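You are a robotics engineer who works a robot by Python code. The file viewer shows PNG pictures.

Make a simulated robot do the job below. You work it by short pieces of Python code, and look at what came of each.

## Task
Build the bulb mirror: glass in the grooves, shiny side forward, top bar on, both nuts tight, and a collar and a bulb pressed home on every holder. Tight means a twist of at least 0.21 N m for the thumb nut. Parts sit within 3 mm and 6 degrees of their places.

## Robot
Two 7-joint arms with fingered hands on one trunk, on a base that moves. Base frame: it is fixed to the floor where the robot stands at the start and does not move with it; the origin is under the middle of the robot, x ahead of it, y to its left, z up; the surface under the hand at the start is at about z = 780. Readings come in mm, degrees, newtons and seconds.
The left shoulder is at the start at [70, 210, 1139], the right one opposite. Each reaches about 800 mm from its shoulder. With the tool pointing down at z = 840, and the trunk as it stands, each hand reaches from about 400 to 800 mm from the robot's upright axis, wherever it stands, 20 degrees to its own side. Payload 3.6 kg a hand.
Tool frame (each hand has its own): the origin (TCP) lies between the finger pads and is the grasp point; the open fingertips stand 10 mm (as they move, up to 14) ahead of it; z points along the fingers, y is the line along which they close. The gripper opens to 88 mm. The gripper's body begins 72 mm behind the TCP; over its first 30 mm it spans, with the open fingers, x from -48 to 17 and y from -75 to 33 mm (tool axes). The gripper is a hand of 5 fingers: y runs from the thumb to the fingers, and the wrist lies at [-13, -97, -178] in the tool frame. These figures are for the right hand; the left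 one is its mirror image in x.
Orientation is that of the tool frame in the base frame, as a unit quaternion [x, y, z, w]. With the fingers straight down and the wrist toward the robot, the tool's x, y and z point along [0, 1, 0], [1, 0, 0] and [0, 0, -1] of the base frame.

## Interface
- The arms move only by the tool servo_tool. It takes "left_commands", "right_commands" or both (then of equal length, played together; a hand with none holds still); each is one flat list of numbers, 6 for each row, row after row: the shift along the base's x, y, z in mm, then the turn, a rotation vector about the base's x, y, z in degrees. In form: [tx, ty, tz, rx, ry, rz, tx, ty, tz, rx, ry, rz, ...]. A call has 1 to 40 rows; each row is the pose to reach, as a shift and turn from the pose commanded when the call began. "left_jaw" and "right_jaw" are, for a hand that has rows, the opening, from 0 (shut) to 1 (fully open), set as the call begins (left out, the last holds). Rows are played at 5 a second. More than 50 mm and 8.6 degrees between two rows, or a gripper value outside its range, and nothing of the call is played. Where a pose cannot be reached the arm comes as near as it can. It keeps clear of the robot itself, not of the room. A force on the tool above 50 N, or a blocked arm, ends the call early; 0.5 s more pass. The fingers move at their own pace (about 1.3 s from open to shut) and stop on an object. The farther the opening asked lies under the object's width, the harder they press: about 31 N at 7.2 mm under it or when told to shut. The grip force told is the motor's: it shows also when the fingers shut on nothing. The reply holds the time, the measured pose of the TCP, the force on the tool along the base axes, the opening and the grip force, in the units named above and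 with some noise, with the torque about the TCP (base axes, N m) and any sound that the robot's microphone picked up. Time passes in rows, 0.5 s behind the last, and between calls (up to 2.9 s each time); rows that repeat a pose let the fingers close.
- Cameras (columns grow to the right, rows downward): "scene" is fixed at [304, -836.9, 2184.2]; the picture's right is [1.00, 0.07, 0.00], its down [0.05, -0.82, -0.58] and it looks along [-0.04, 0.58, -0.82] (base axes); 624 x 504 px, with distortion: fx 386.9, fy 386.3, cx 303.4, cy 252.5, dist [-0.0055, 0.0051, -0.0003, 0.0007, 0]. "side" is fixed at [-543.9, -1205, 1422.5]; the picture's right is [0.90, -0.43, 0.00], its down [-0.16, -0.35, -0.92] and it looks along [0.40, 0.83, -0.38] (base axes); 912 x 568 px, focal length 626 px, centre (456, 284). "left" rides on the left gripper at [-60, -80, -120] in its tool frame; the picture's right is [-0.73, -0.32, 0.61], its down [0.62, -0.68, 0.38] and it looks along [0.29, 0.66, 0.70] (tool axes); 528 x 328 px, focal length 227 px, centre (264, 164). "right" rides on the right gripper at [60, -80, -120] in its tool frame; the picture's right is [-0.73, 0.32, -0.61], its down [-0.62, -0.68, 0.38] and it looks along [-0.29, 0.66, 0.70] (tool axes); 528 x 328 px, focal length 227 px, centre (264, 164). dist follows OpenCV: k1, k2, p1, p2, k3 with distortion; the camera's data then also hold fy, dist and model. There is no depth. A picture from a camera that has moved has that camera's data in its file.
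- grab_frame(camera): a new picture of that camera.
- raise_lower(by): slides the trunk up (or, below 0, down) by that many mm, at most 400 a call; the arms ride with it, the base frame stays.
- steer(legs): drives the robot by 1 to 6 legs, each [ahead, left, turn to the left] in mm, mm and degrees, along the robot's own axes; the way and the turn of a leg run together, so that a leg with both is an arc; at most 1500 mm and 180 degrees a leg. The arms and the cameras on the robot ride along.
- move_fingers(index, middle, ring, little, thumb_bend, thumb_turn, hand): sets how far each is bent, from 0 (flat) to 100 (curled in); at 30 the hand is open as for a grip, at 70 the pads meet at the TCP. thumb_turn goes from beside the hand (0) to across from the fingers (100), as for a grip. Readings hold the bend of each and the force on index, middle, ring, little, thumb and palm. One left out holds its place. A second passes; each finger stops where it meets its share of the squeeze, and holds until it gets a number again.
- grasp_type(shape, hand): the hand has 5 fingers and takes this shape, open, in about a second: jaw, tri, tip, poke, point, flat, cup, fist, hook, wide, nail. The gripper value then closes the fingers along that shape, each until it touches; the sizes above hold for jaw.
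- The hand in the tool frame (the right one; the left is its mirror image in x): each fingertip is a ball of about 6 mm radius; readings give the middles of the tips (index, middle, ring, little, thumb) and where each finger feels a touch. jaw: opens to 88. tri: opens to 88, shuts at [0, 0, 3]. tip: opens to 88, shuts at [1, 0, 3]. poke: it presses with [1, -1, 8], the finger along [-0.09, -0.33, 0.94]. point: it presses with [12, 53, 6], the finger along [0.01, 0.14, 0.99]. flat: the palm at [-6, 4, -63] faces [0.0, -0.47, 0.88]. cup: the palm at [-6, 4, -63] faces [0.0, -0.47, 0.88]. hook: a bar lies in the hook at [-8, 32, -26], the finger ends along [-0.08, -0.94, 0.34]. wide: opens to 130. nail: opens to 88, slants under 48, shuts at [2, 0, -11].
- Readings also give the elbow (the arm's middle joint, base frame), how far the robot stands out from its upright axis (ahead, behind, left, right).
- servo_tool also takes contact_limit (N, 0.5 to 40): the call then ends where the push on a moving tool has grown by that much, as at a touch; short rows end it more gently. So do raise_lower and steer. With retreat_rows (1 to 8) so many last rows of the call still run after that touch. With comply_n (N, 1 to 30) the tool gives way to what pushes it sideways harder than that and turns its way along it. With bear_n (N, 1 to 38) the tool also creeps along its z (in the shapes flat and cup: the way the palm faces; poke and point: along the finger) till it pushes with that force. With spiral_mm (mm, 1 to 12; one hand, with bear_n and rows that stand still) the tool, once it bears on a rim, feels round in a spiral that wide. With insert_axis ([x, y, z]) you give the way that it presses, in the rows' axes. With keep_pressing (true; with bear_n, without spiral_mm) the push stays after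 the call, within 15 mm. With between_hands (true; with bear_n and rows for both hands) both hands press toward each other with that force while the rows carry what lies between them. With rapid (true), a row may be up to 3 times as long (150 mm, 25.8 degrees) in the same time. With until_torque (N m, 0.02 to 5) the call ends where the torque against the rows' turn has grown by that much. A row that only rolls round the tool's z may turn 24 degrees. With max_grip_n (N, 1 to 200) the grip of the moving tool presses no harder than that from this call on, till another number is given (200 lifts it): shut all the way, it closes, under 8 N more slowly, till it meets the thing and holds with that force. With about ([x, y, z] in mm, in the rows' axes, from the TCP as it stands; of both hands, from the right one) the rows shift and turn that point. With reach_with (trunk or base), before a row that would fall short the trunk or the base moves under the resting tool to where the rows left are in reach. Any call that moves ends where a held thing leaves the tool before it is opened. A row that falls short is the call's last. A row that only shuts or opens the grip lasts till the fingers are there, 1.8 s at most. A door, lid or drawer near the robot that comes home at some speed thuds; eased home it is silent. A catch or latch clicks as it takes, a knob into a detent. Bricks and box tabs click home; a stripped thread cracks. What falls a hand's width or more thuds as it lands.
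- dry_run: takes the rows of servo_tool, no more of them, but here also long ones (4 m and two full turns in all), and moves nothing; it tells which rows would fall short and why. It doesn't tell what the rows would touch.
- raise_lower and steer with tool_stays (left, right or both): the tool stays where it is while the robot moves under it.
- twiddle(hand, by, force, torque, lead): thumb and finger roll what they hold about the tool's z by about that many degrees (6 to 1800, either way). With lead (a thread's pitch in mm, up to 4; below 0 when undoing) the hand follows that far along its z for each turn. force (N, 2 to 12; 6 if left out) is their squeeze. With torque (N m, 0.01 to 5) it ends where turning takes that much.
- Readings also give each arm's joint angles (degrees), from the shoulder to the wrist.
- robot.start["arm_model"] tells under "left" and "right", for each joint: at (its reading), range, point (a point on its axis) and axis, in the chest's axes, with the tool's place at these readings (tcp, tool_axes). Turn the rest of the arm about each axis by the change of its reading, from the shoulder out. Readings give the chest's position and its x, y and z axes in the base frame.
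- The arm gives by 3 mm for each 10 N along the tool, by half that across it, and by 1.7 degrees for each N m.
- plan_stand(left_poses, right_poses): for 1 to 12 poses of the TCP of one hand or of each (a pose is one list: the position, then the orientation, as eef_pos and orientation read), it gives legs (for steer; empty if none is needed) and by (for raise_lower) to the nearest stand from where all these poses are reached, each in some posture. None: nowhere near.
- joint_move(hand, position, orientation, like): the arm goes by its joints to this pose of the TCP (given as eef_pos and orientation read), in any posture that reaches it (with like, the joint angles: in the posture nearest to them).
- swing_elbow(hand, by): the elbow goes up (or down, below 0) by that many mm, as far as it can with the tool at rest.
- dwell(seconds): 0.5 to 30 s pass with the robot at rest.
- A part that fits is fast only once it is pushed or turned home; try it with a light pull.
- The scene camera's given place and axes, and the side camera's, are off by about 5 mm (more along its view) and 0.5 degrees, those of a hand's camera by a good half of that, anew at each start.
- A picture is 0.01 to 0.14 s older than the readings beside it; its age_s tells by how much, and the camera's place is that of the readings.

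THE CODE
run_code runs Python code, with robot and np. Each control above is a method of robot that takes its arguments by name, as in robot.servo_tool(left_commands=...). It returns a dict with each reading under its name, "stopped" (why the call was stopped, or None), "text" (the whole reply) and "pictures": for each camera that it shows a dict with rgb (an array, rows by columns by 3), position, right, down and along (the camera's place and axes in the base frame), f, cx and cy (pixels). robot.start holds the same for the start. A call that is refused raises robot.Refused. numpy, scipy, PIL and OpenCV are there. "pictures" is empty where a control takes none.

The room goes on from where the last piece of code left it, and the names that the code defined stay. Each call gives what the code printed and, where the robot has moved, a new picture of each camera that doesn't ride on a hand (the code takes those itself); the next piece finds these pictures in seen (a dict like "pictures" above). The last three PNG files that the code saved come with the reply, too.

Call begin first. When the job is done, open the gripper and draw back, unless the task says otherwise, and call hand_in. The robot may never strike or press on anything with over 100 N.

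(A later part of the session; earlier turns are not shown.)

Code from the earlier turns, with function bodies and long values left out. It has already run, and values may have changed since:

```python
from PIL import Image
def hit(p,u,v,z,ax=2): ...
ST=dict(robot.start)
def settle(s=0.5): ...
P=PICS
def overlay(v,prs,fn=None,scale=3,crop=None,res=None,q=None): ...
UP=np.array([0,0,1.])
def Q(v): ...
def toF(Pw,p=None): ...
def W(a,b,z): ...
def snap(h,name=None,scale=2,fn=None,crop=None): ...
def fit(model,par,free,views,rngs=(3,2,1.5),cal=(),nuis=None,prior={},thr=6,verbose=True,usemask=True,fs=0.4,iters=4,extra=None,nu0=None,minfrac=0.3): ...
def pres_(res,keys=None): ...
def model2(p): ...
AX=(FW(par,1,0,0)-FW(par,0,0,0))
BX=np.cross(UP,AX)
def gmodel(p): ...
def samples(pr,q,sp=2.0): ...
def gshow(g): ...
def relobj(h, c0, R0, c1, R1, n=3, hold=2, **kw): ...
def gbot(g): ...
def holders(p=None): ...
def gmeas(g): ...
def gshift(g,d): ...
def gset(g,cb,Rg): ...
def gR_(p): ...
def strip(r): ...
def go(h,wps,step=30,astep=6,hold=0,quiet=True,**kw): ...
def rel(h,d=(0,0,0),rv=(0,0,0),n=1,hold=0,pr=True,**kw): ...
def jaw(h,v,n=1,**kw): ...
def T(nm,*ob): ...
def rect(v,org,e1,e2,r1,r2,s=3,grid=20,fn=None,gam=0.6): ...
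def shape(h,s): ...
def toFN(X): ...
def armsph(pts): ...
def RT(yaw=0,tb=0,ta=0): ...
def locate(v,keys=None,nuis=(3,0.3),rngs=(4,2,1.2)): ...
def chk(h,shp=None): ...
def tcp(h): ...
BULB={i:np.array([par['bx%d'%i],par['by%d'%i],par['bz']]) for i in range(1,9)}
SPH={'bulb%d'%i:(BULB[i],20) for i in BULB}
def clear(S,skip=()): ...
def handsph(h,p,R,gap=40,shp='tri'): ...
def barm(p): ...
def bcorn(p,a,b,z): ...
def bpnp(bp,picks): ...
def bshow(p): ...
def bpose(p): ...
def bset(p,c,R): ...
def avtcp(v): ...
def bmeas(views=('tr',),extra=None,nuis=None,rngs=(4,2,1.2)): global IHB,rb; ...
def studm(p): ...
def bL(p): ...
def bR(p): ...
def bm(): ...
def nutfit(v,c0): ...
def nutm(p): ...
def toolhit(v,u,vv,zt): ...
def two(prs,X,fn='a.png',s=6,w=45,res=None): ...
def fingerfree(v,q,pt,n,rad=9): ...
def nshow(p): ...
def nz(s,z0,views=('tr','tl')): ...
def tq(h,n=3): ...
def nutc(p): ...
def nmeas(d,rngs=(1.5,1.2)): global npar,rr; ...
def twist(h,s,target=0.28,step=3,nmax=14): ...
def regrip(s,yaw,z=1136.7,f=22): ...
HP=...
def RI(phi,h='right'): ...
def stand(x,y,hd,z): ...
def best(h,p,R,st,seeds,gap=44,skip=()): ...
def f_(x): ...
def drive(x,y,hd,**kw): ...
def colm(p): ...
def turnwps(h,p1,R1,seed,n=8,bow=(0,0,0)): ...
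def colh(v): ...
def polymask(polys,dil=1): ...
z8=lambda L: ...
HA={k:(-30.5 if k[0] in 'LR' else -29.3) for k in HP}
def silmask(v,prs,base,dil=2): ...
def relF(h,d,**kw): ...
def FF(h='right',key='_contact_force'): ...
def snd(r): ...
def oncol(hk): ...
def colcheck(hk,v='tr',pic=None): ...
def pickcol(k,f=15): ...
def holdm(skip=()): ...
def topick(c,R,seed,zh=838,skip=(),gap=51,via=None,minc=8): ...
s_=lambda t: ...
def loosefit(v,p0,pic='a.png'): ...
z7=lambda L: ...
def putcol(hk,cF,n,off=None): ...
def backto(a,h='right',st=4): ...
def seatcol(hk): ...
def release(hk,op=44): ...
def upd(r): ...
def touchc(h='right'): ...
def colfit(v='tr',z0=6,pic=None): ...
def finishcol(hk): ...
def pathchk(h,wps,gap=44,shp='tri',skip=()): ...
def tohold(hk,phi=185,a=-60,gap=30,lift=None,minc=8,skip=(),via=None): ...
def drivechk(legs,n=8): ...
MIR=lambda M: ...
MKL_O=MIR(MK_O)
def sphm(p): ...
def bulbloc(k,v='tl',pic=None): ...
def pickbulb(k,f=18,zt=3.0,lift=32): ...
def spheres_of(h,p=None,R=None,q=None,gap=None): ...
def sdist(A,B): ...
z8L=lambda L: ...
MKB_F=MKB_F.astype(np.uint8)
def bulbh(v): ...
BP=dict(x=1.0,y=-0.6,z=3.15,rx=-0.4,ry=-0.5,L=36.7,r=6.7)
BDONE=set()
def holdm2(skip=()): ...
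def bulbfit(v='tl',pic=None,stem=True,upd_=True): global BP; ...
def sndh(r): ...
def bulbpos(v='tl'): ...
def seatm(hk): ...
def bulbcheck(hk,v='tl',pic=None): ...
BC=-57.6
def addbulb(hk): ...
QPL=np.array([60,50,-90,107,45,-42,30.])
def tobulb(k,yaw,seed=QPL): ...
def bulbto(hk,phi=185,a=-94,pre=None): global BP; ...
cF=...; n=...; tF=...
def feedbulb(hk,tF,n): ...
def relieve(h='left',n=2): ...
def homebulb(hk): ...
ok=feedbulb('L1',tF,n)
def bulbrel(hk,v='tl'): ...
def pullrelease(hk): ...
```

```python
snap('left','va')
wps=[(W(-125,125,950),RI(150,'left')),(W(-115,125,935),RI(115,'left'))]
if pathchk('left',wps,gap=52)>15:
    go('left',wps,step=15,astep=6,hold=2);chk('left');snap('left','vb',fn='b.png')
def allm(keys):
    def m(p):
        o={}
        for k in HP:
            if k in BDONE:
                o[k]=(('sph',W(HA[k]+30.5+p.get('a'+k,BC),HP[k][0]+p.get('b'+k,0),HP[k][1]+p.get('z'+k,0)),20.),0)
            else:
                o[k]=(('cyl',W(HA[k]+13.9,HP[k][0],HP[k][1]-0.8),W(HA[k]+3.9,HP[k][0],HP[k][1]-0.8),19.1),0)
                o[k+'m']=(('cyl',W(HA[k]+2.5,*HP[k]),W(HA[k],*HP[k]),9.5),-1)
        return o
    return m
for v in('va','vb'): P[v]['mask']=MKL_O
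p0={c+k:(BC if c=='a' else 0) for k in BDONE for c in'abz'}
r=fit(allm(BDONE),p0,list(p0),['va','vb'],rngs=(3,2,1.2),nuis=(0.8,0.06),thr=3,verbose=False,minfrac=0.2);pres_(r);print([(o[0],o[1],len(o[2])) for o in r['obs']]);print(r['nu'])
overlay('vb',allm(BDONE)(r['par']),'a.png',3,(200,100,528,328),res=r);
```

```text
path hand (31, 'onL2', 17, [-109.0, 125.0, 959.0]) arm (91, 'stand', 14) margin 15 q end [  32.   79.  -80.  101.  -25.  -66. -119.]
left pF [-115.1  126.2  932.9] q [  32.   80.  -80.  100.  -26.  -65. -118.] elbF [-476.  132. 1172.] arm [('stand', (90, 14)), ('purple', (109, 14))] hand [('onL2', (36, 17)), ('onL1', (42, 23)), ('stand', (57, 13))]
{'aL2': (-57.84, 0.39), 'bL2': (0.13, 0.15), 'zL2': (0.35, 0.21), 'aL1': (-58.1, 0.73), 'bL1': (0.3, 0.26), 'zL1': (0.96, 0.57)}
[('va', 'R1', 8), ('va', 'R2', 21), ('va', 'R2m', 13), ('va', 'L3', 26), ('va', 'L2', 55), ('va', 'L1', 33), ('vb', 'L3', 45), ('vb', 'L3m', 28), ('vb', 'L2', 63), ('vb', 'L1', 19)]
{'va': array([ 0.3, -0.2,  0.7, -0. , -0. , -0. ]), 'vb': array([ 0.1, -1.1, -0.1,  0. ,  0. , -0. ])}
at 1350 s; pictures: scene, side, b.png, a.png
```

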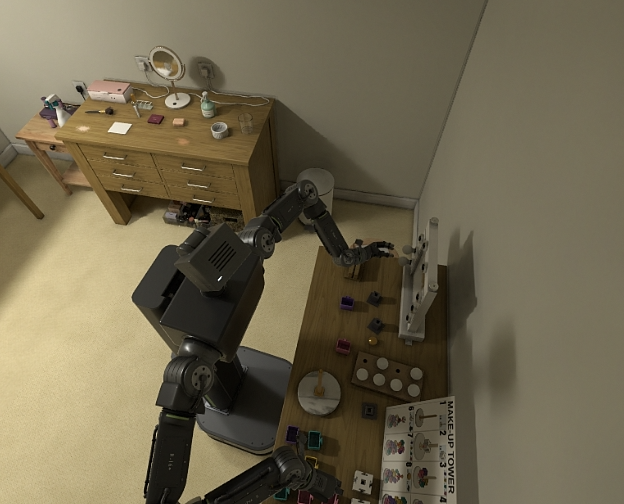

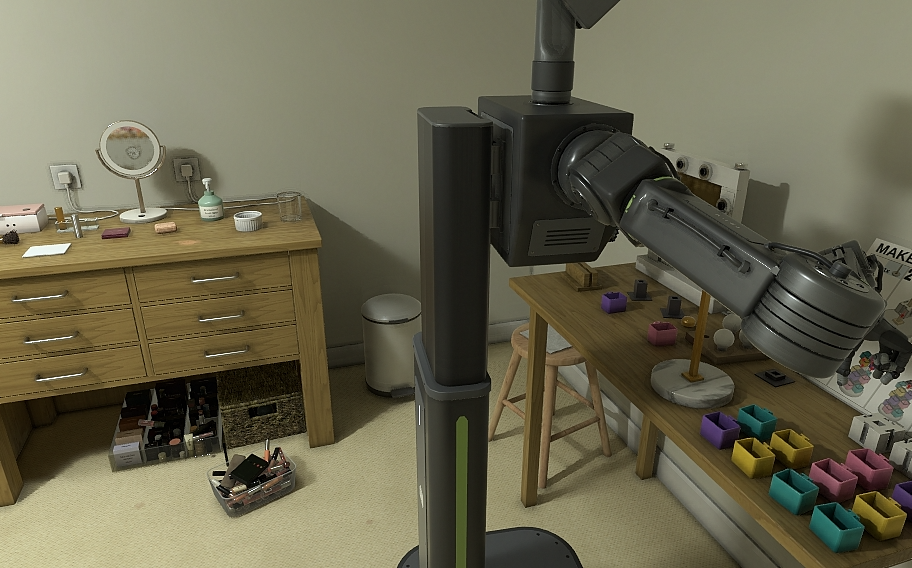

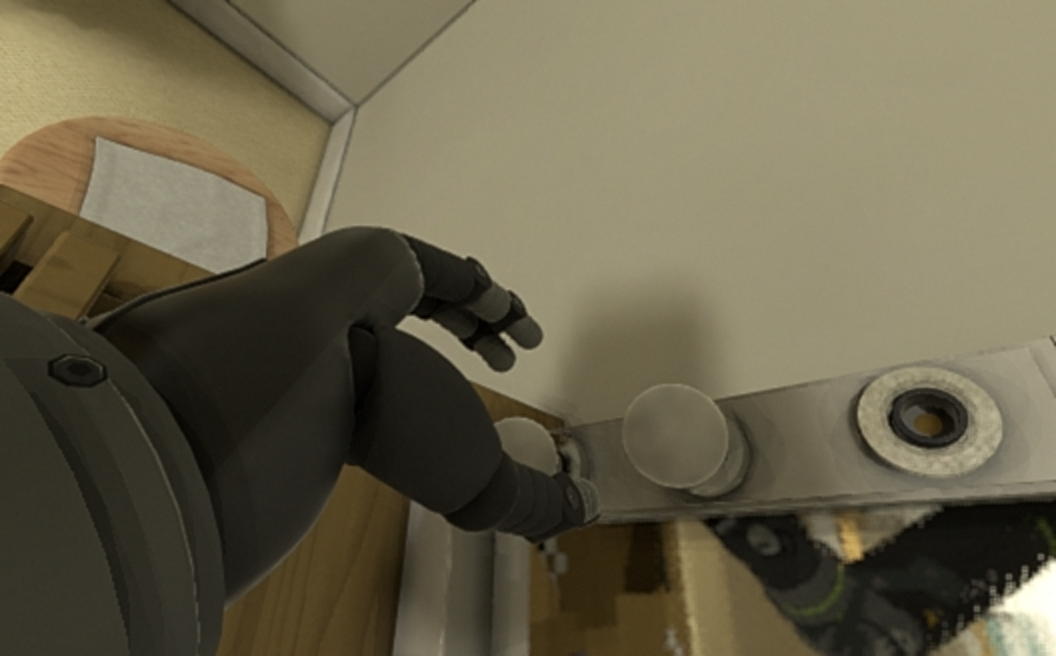

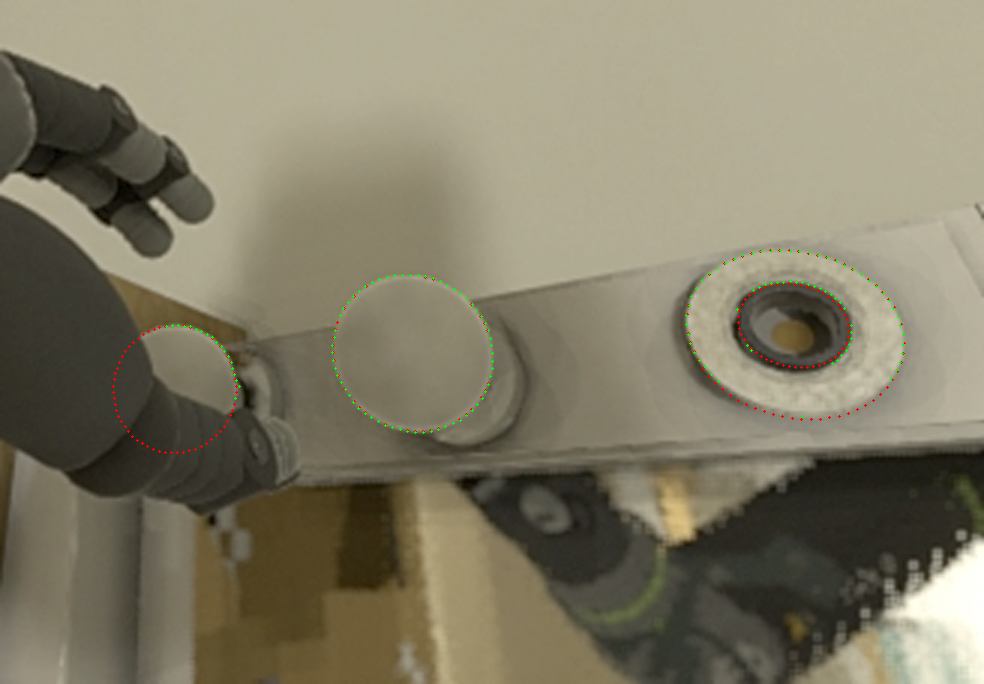

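```python
go('left',[(W(-130,125,955),RI(150,'left')),(W(-130,110,965),RI(185,'left'))],step=15,astep=6,hold=1)
for yaw in(-5,-15,-25,-35):
    p_=np.array([*BULB[4][:2],827.4]);o=best('left',p_,RT(yaw),(None,None),[QPL]);print(yaw,clear(handsph('left',p_,RT(yaw),52),('bulb4',)),o)
```

```text
-5 [('tray', (22, 20)), ('table', (37, 20)), ('bulb7', (37, 16))] (34.58240063862691, 34.58240063862691, ('postR', (88, 13)), array([ 62.,  19., -84.,  55.,  39., -46.,  56.]), array([-286., -115., 1104.]))
-15 [('tray', (22, 20)), ('bulb8', (31, 20)), ('table', (37, 20))] (37.0, 40.62939679682152, ('postR', (74, 13)), array([ 63.,  21., -85.,  54.,  47., -40.,  42.]), array([-286., -107., 1107.]))
-25 [('tray', (22, 20)), ('bulb8', (25, 20)), ('table', (37, 20))] (29.5, 44.2047433430847, ('postR', (59, 13)), array([ 64.,  21., -87.,  52.,  59., -35.,  24.]), array([-285., -104., 1111.]))
-35 [('bulb8', (20, 20)), ('tray', (22, 20)), ('table', (37, 20))] (22.0, 43.78155147543279, ('postR', (44, 13)), array([ 65.,  21., -88.,  48.,  76., -32.,   1.]), array([-282., -106., 1115.]))
at 1353 s; pictures: scene, side
```

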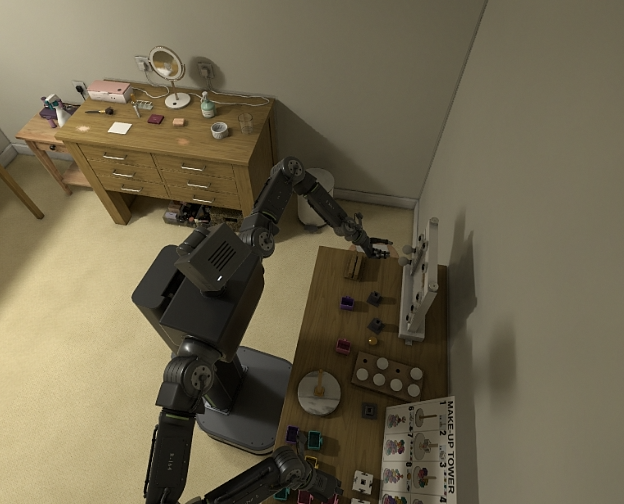

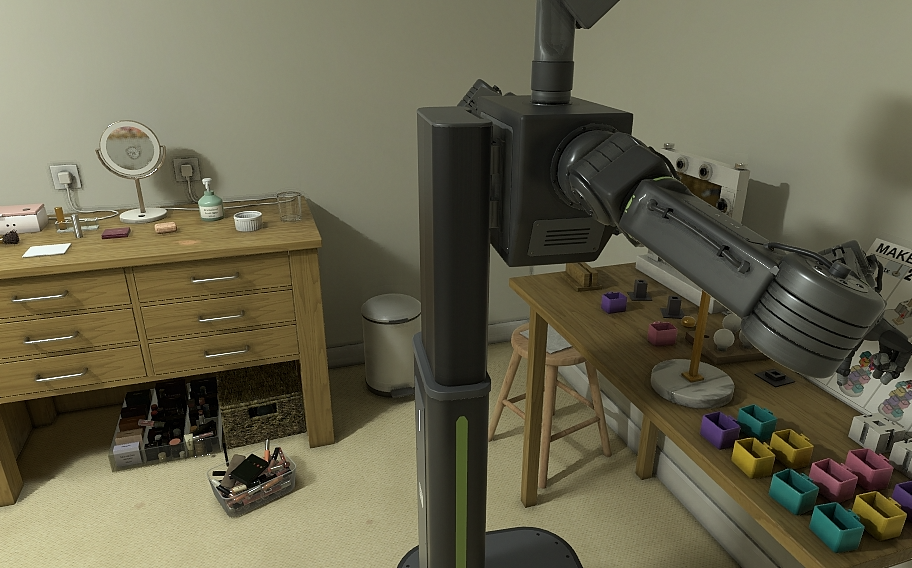

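```python
def pickbulb(k,f=18,zt=3.0,lift=32):
    global ZH
    snap('left','tl');c=bulbloc(k,pic='b.png');tp,tR=avtcp('tl')
    if np.linalg.norm(c-BULB[k])>4: print('CHECK');return False
    d=c-tR.apply([0,-0.8,zt])-tp
    r=rel('left',[d[0],d[1],0],n=1,pr=False)
    r=rel('left',[0,0,d[2]],n=10,pr=False,contact_limit=2.5)
    if r['stopped']: print('EARLY TOUCH',toF(tcp('left')),ST.get('left_touch'));return False
    settle(0.5);snap('left','tl0');tp,tR=avtcp('tl0');e=tR.inv().apply(c-tp);print('centre in tool',np.round(e,1));ZH=0.5*(e[2]+zt)
    jaw('left',0.0,n=4,max_grip_n=f)
    r=rel('left',(0,0,lift),n=lift//4,hold=1,pr=False);SPH.pop('bulb%d'%k,None);print('F',ST['left_contact_force'],'gap',ST['left_finger_gap'],ST['left_finger forces'],ST['left_touch']);return not r['stopped']
def nextbulb(k,yaw,hk,seed=QPL,**kw):
    global tF,n,cF
    ok=tobulb(k,yaw,seed) and pickbulb(k) and bulbto(hk,**kw);print('ok',ok)
    if ok: BP['z']=ZH;snap('left','tl');tF,n,cF=bulbfit(pic='a.png',stem=False)
    return ok
nextbulb(4,-15,'L3',seed=np.array([62,50,-88,107,35,-52,65.]))
```

```text
path hand (39, 'onL2', 20, [-120.0, 108.0, 966.0]) arm (189, 'stand', 14) margin 29 q end [ 38.  99. -80. 115. -15. -20. -66.]
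q1 [ 79.  59. -99. 122.  39. -61.  71.] 0.0
path hand (81, 'stand', 18, [-154.0, 62.0, 965.0]) arm (165, 'bar', 14) margin 9 q end [ 57.  58. -74. 122.  38. -68.  60.]
left pF [-150.9 -230.2  945. ] q [ 53.  58. -69. 123.  37. -70.  59.] elbF [-375.   69. 1131.] arm [('bar', (167, 14)), ('holdR', (181, 14))] hand [('holdR', (101, 13)), ('bulb2', (104, 20)), ('postR', (105, 13))]
at grip [('tray', (22, 20)), ('bulb8', (31, 20)), ('table', (37, 20))]
path hand (36, 'bulb4', 17, [25.0, -307.0, 880.0]) arm (63, 'bar', 13) margin 12 q end [ 66.  25. -82.  65.  47. -49.  43.]
left pF [  24.3 -307.9  880.5] q [ 60.  25. -70.  66.  41. -54.  38.] elbF [-290.  -86. 1100.] arm [('bar', (66, 13)), ('postR', (73, 13))] hand [('bulb4', (36, 23)), ('bulb8', (51, 20)), ('bulb7', (62, 17))]
bulb 4 [  24.3 -306.2  824.6] moved [-0.6  1.   0.3] n 55 med 0.06
centre in tool [ 0.  -2.8  2.6]
jaw 0.0 gap 28.9 grip 17.4 F [0.07, 0.06, -0.01] T [0.01, 0.02, -0.05] tips [[-7.3, 19.8, 3.3], [7.7, 20.4, 4.0], [20.4, -5.8, -52.3], [30.0, -7.0, -57.6], [-0.3, -24.7, 3.0]] ff [8.5, 9.3, 0.0, 0.0, 17.9, 0.1] touch [[-5.7, 17.3, 3.0], [6.8, 17.7, 3.7], None, None, [-0.1, -22.2, 1.7]] None []
F [-0.3, -0.1, 0.9] gap 28.9 [8.3, 9.8, 0.1, 0.0, 18.1, 0.0] [[-5.7, 16.4, 2.9], [6.8, 17.2, 3.5], None, None, [1.3, -21.8, 2.3]]
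path hand (46, 'bulb8', 20, [26.0, -308.0, 875.0]) arm (65, 'bar', 13) margin 11 q end [ 63.  57. -83. 126.  34. -70.  68.]
q1 [  72.  110.  -96.  119.   47.  -18. -131.] 0.0
path hand (85, 'onL2', 20, [-155.0, 100.0, 1040.0]) arm (174, 'rod', 14) margin 6 q end [  54.  110.  -83.  119.   34.  -14. -113.]
left pF [-155.6  100.1 1040.3] q [  48.  110.  -78.  120.   25.  -14. -102.] elbF [-578.  146. 1291.] arm [('bar', (254, 14)), ('onL2', (259, 14))] hand [('onL2', (87, 20)), ('holdL', (116, 20)), ('bar', (118, 17))]
path hand (37, 'onL2', 19, [-94.0, 126.0, 1040.0]) arm (192, 'bar', 14) margin 28 q end [  18.  104.  -49.  105.   44.   -9. -118.]
left pF [ -93.8  126.8 1040.1] q [  20.  104.  -50.  105.   48.   -8. -122.] elbF [-522.  146. 1288.] arm [('bar', (193, 14)), ('holdL', (207, 14))] hand [('onL2', (39, 19)), ('holdL', (54, 20)), ('bar', (58, 17))]
ok True
{'x': 1.22, 'y': -0.88, 'z': 2.75, 'rx': -0.3, 'ry': -0.8, 'L': 36.7, 'r': 6.7} n 32 0
{'da': (0.61, 0.24), 'db': (1.77, 0.17), 'dz': (-1.4, 0.17)}
[('R3', 26), ('R3m', 15), ('L3', 45), ('L3m', 14), ('L2', 33), ('L1', 46)]
centre F [ -91.6  124.1 1041.8] tip F [ -54.9  124.5 1041.5] dir deg [ 0.7 -0.5]
at 1386 s; pictures: scene, side, b.png, a.png
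```

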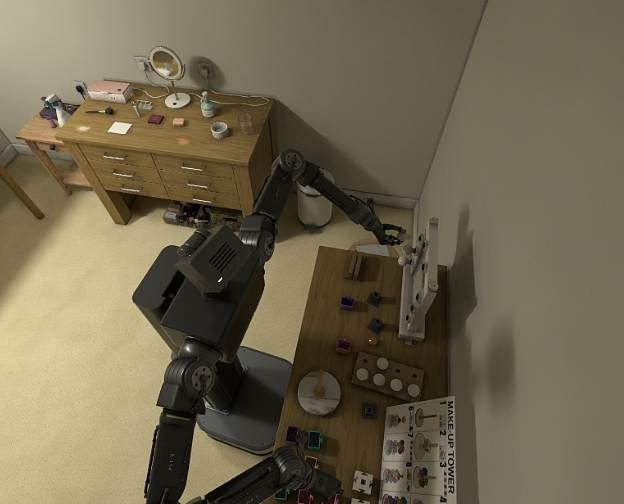

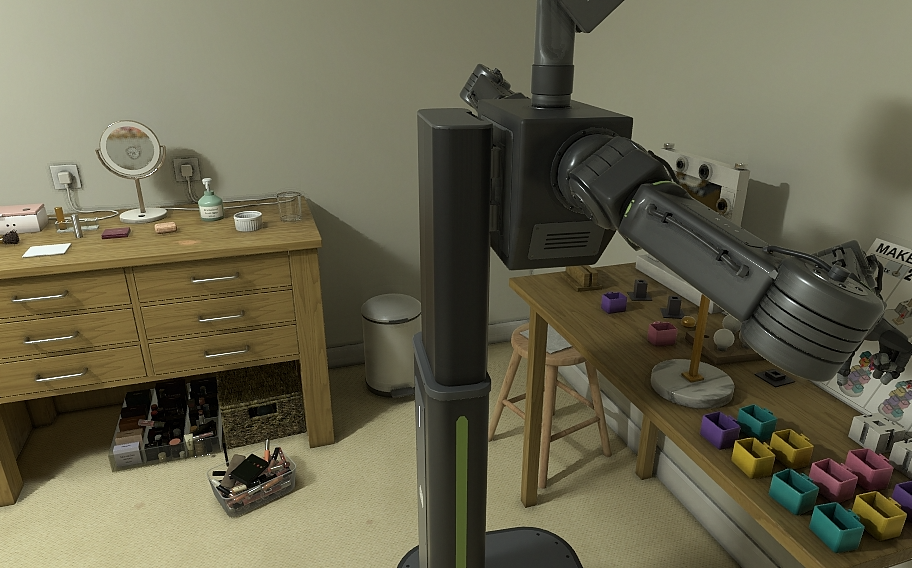

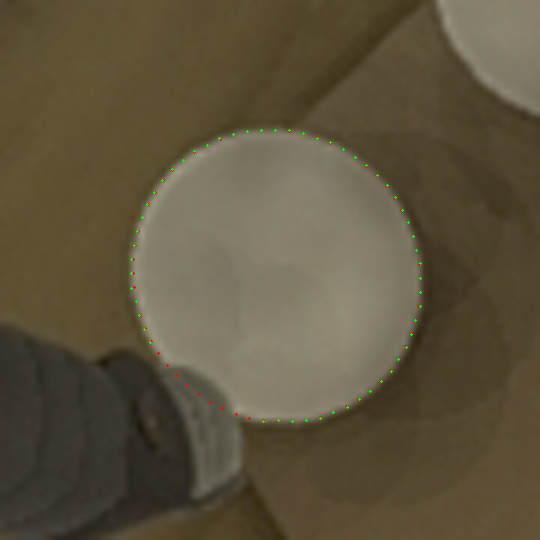

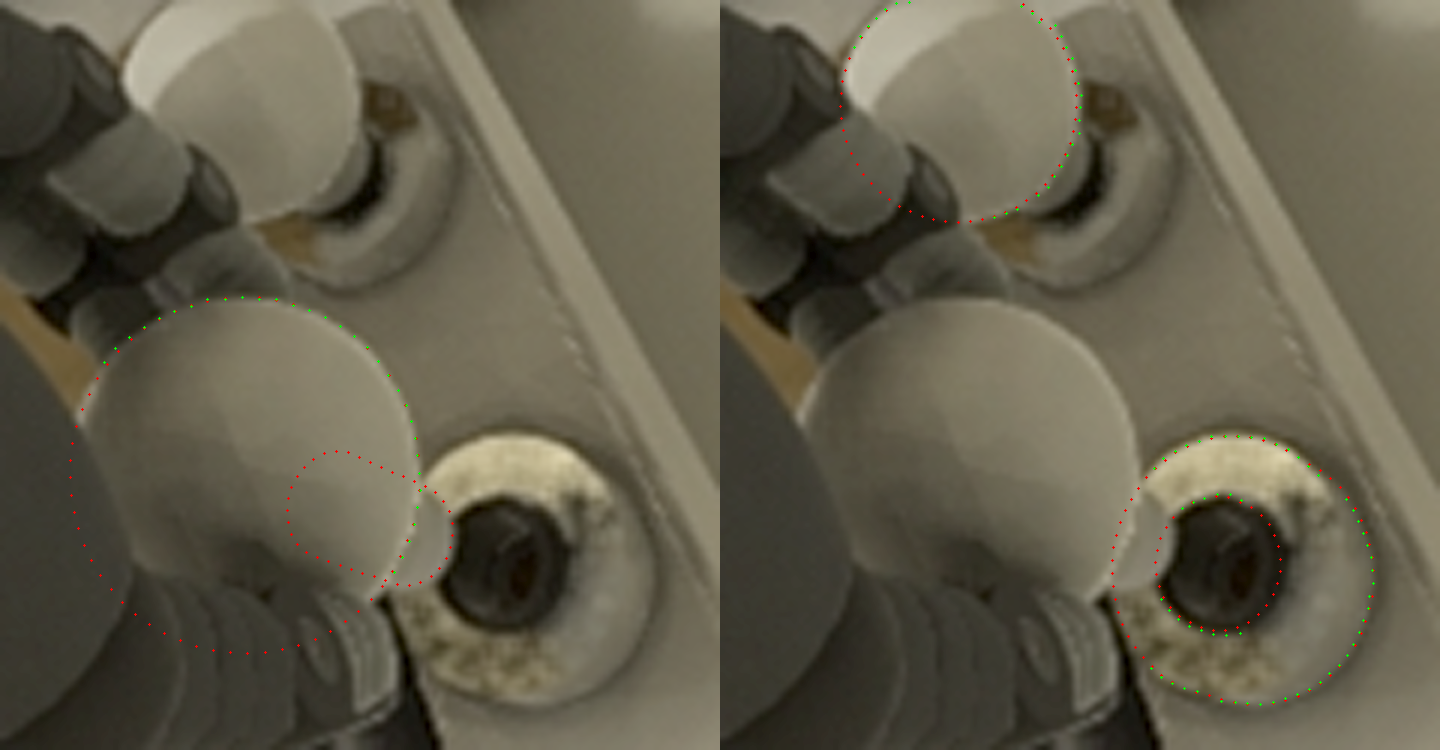

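```python
def finishbulb(hk):
    sn=feedbulb(hk,tF,n);cw=bulbpos('tl3')[1];depth=cw[0]+36.7-HA[hk]
    if not sn and depth<5: print('STUCK AT MOUTH');return False
    relieve();heard=[]
    for i in range(9):
        r=relF('left',(1.2,0,0),hold=2,pr=False);F=FF('left','_mean force');heard+=sndh(r)
        if F[0]<-9 or max(abs(F[1]),abs(F[2]))>6: break
    snap('left','tl');print('pressed',F,*bulbrel(hk),heard)
    if not(sn or heard): print('NO SNAP');return False
    return pullrelease(hk)
print(finishbulb('L3'))
```

```text
{'x': 1.2, 'y': -0.76, 'z': 2.61, 'rx': 0.59, 'ry': -0.76, 'L': 36.7, 'r': 6.7} n 31 12
{'da': (0.7, 0.2), 'db': (0.77, 0.16), 'dz': (-1.08, 0.18)}
[('R3', 29), ('R3m', 11), ('TL', 13), ('L3', 40), ('L3m', 12), ('L2', 35), ('L1', 47)]
centre F [ -76.4  124.  1041.3] tip F [ -39.7  124.5 1041.6] dir deg [0.8 0.5]
  !! stopped in row 18 (left hand): the force on the tool changed by as much as was asked; the commanded pose now lies on the row's line, as far along as the tool got ['heard: snap']
heard ['heard: snap'] F [-1.7  1.3  0.5] in hand [ 1.  -1.   2.5] centre [ -56.2  125.9 1038.7] depth 11.0
pressed [-9.1 -0.4 -0.9] [ 1.  -0.9  1.9] [ -56.1  125.7 1038.5] [ -56.4  124.8 1039.8] []
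pulled [3.9 0.4 0.3] [ 0.9 -1.   2.9] [ -56.7  125.5 1038.6] [ -57.   125.  1040.1] []
jaw 0.5909090909090909 gap 52.2 grip 0.0 F [0.4, -0.22, 0.03] T [0.0, 0.01, 0.02] tips [[-7.2, 30.8, 3.4], [7.7, 32.7, 3.0], [20.8, -5.8, -47.4], [30.8, -6.8, -52.4], [0.4, -32.8, 3.4]] ff [0.0, 0.0, 0.1, 0.0, 0.0, 0.0] touch None None []
{'da': (0.49, 0.22), 'db': (1.51, 0.17), 'dz': (0.08, 0.18), 'ba': (-58.47, 0.53), 'bb': (0.15, 0.24), 'bz': (0.15, 0.28), 's': (-2.38, 0.62)}
left pF [ -91.5  127.4 1039. ] q [  18.  103.  -49.  104.   48.   -8. -121.] elbF [-521.  146. 1287.] arm [('onL3', (163, 14)), ('bar', (191, 14))] hand [('onL3', (17, 17)), ('onL2', (28, 19)), ('holdL', (51, 20))]
True
at 1403 s; pictures: scene, side, a.png, b.png, c.png
```

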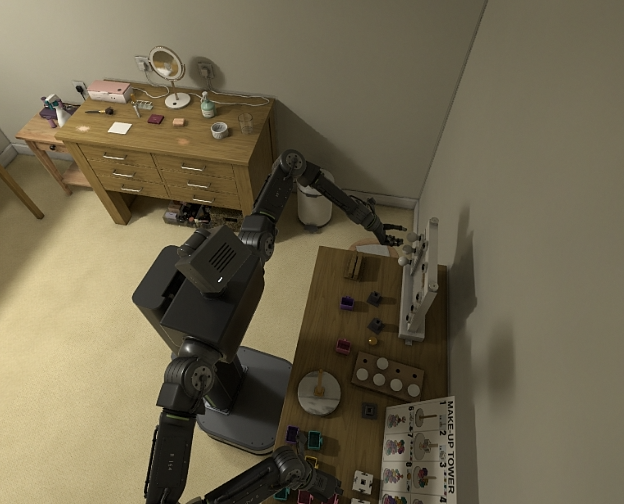

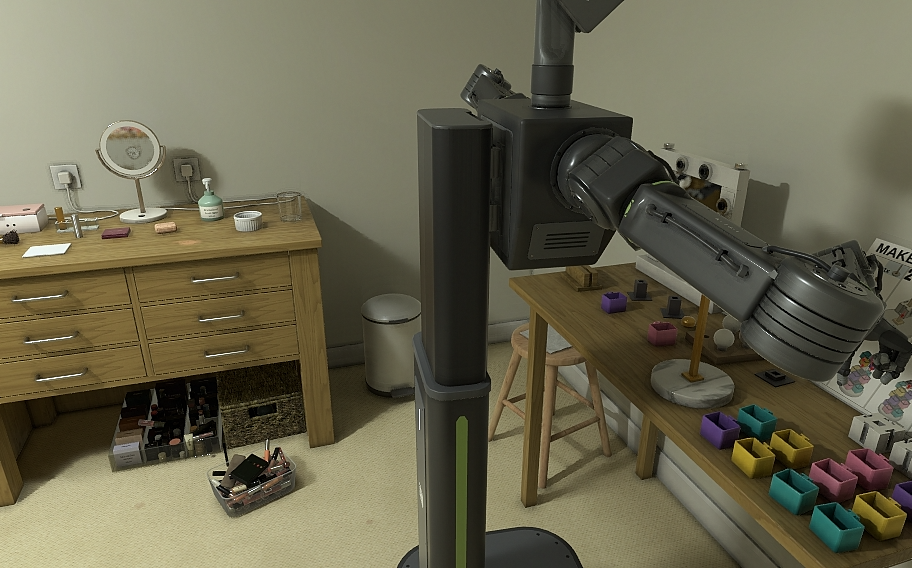

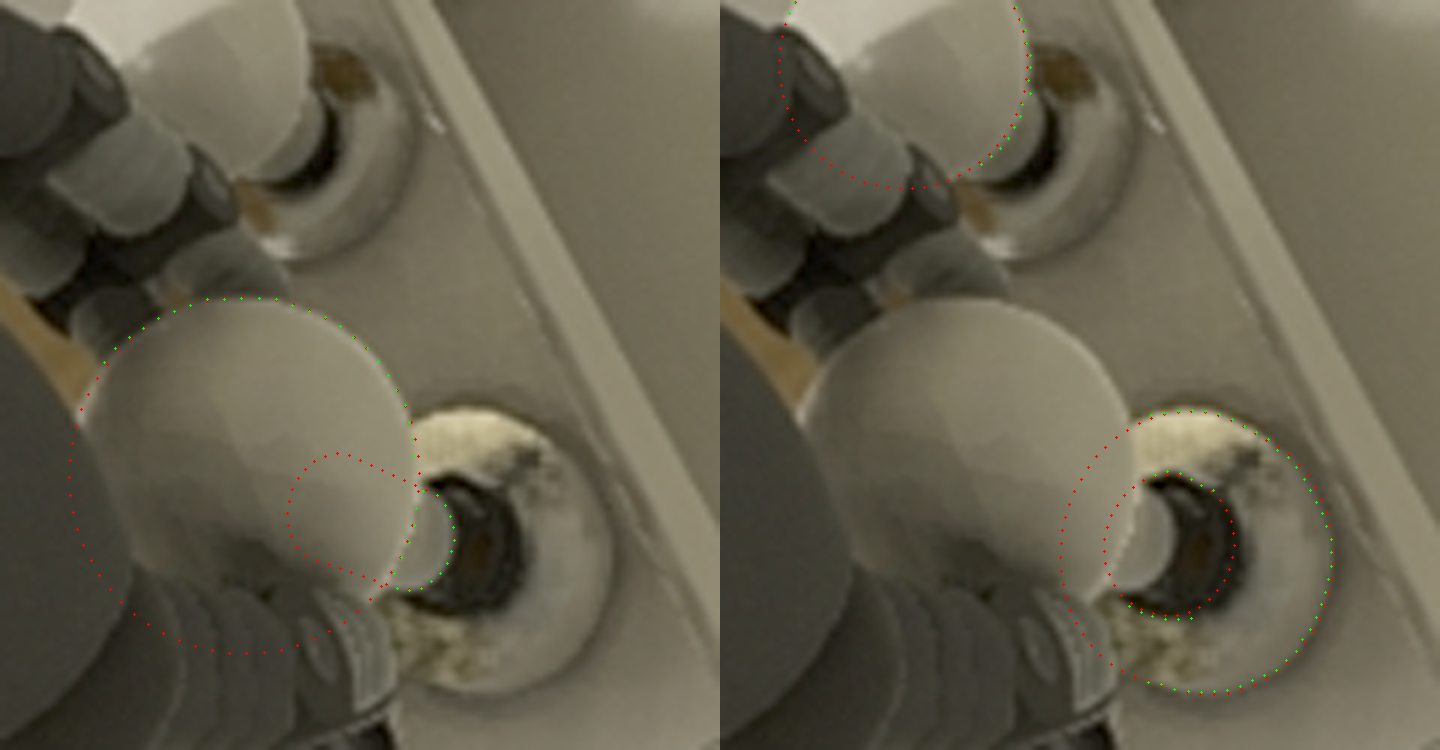

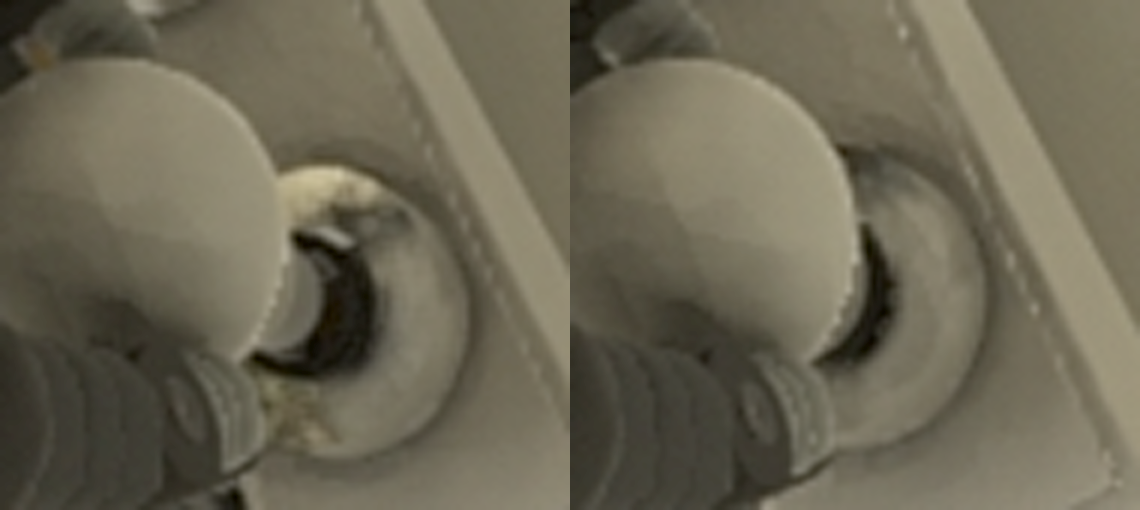

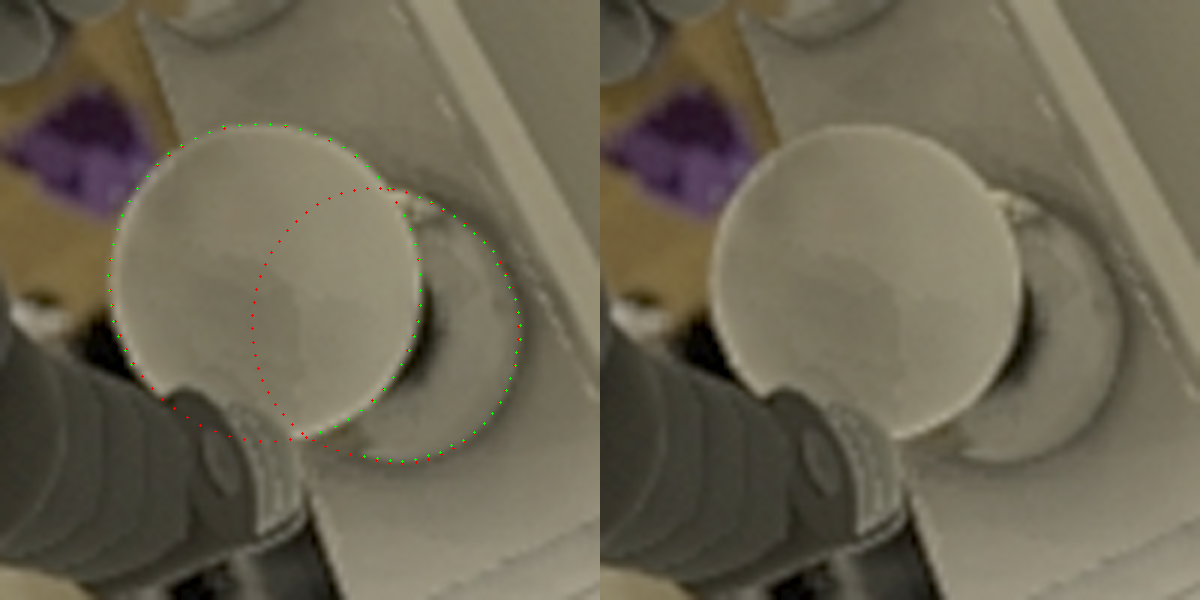

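```python
ok=tobulb(7,-48);print(ok)
snap('left','tl',fn='a.png')
rect('tl',W(0,0,857),AX,-BX,(-140,80),(320,480),s=4,fn='b.png');
```

```text
path hand (28, 'onL3', 17, [-106.0, 127.0, 1039.0]) arm (175, 'onL3', 14) margin 24 q end [  52.  107.  -82.  120.   24.  -16. -103.]
q1 [ 73.  63. -91. 115.  65. -43.  18.] 0.0
path hand (77, 'onL3', 17, [-154.0, 78.0, 1027.0]) arm (125, 'bar', 14) margin 9 q end [ 69.  63. -86. 115.  65. -45.  17.]
left pF [-149.6 -229.5  943.8] q [ 71.  63. -88. 115.  66. -44.  16.] elbF [-375.   85. 1181.] arm [('bar', (125, 14)), ('holdR', (139, 14))] hand [('bulb2', (102, 20)), ('postR', (103, 13)), ('holdR', (103, 13))]
at grip [('bulb8', (8, 22)), ('bulb6', (15, 16)), ('poster1', (19, 18))]
path hand (19, 'poster2', 18, [-51.0, -360.0, 915.0]) arm (84, 'bar', 12) margin 32 q end [ 70.  29. -91.  75.  69. -39.  11.]
left pF [ -40.9 -359.7  880.7] q [ 68.  29. -88.  76.  66. -41.  10.] elbF [-283.  -65. 1132.] arm [('bar', (84, 13)), ('postR', (93, 13))] hand [('poster2', (19, 18)), ('poster1', (33, 19)), ('bulb7', (37, 20))]
True
at 1415 s; pictures: scene, side, a.png, b.png
```

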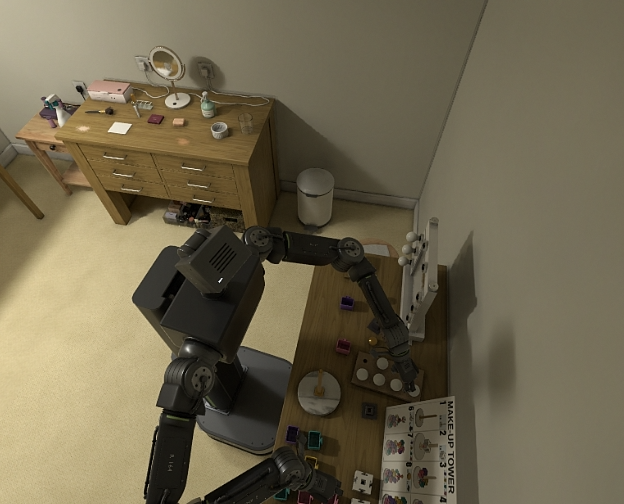

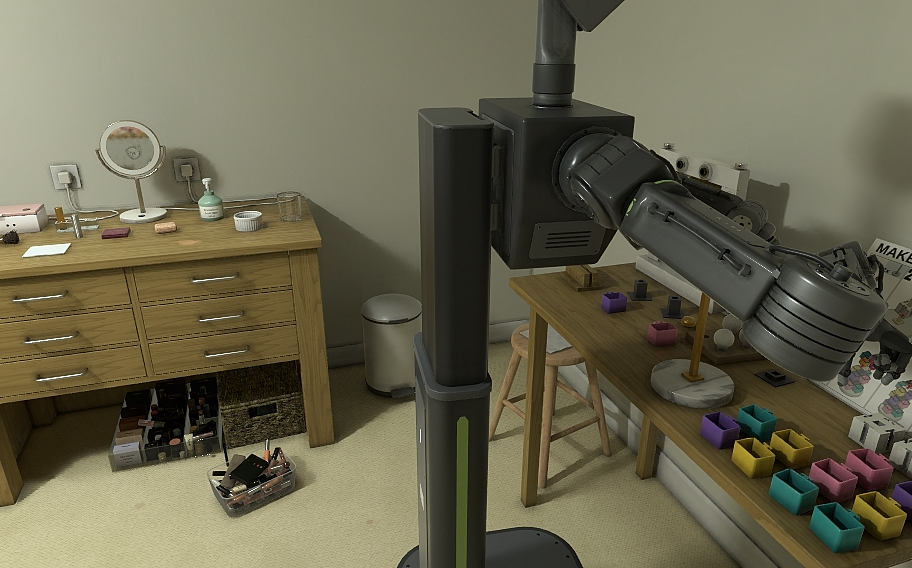

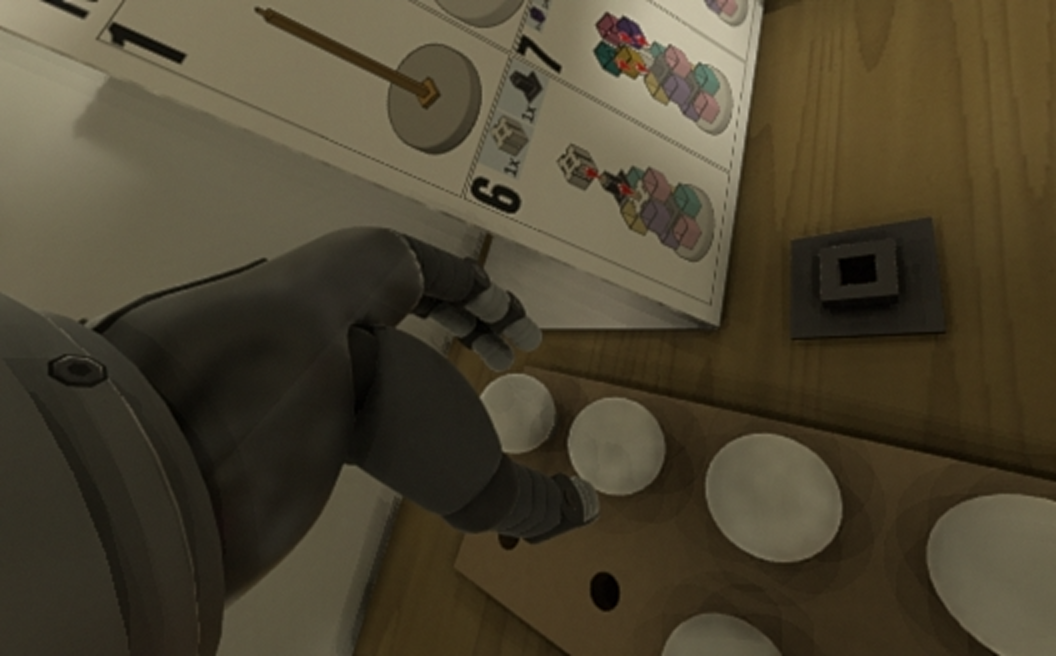

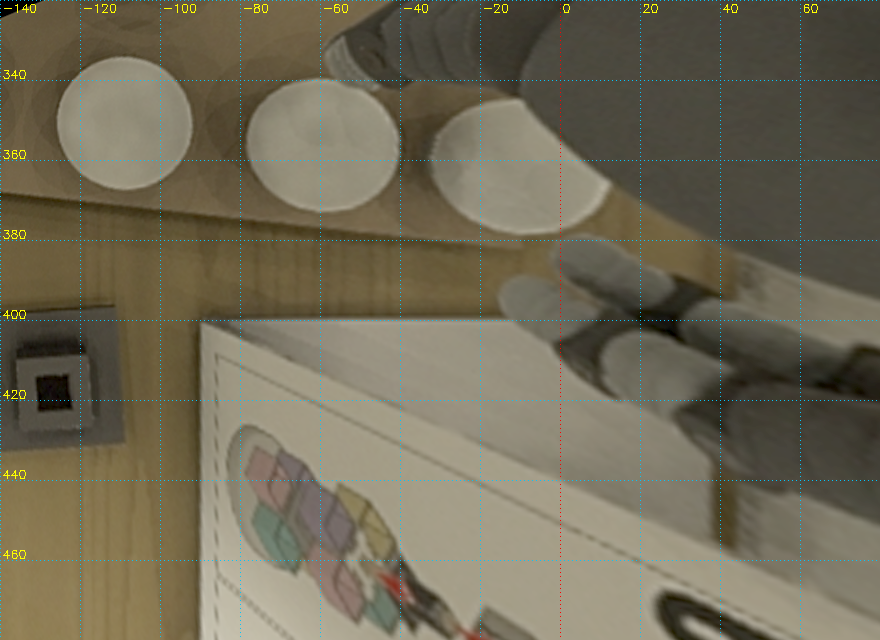

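```python
print(toF(hit(Q('tl'),360,163,780)))
ok=pickbulb(7) and bulbto('TL');print(ok)
if ok: BP['z']=ZH;snap('left','tl');tF,n,cF=bulbfit(pic='a.png',stem=False)
```

```text
[ -62.9 -432.6  780. ]
bulb 7 [ -42.5 -359.4  824.7] moved [-1.3  0.7  0.4] n 57 med 0.17
centre in tool [-0.7 -1.8  2.9]
jaw 0.0 gap 30.6 grip 18.1 F [-0.02, 0.15, -0.01] T [-0.02, 0.03, -0.01] tips [[-7.1, 21.4, 3.1], [8.5, 22.3, 2.8], [20.5, -6.6, -53.3], [30.5, -6.1, -57.7], [-0.2, -24.2, 2.0]] ff [8.7, 8.2, 0.1, 0.0, 17.4, 0.0] touch [[-5.9, 18.2, 3.4], [7.1, 18.3, 2.7], None, None, [0.3, -20.0, 3.4]] None []
F [0.2, 0.9, -0.4] gap 30.6 [8.7, 8.3, 0.0, 0.1, 17.2, 0.1] [[-6.3, 17.8, 3.2], [6.7, 17.7, 3.5], None, None, [-0.4, -19.9, 2.9]]
path hand (26, 'poster2', 18, [-42.0, -361.0, 874.0]) arm (85, 'bar', 12) margin 24 q end [ 70.  62. -89. 120.  58. -46.  25.]
q1 [  91.  110.  -97.  132.   52.  -40. -131.] 0.0
path hand (106, 'onL3', 20, [-155.0, 36.0, 1104.0]) arm (153, 'bar', 14) margin 2 q end [  70.  110.  -81.  132.   49.  -34. -123.]
left pF [-154.    34.5 1103. ] q [  75.  109.  -87.  132.   46.  -34. -123.] elbF [-594.  148. 1260.] arm [('onL3', (260, 14)), ('bar', (261, 14))] hand [('onL3', (106, 20)), ('bar', (115, 23)), ('holdL', (139, 20))]
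path hand (55, 'bar', 23, [-94.0, 46.0, 1103.0]) arm (203, 'bar', 14) margin 16 q end [  73.   99.  -83.  120.   53.  -35. -129.]
left pF [ -95.5   45.3 1103.2] q [  72.   99.  -82.  120.   53.  -34. -129.] elbF [-541.  150. 1249.] arm [('bar', (204, 14)), ('onL3', (209, 14))] hand [('bar', (56, 20)), ('onL3', (65, 20)), ('glass', (83, 20))]
True
{'x': -0.48, 'y': -0.66, 'z': 2.89, 'rx': -0.3, 'ry': -0.8, 'L': 36.7, 'r': 6.7} n 34 0
{'da': (0.22, 0.16), 'db': (1.06, 0.09), 'dz': (-0.48, 0.14)}
[('R3', 14), ('R3m', 6), ('TR', 27), ('TRm', 12), ('TL', 40), ('TLm', 9), ('L3', 51), ('L2', 57), ('L1', 43)]
centre F [ -92.1   45.  1103.5] tip F [ -55.4   45.4 1103.4] dir deg [ 0.6 -0.2]
at 1435 s; pictures: scene, side, b.png, a.png
```

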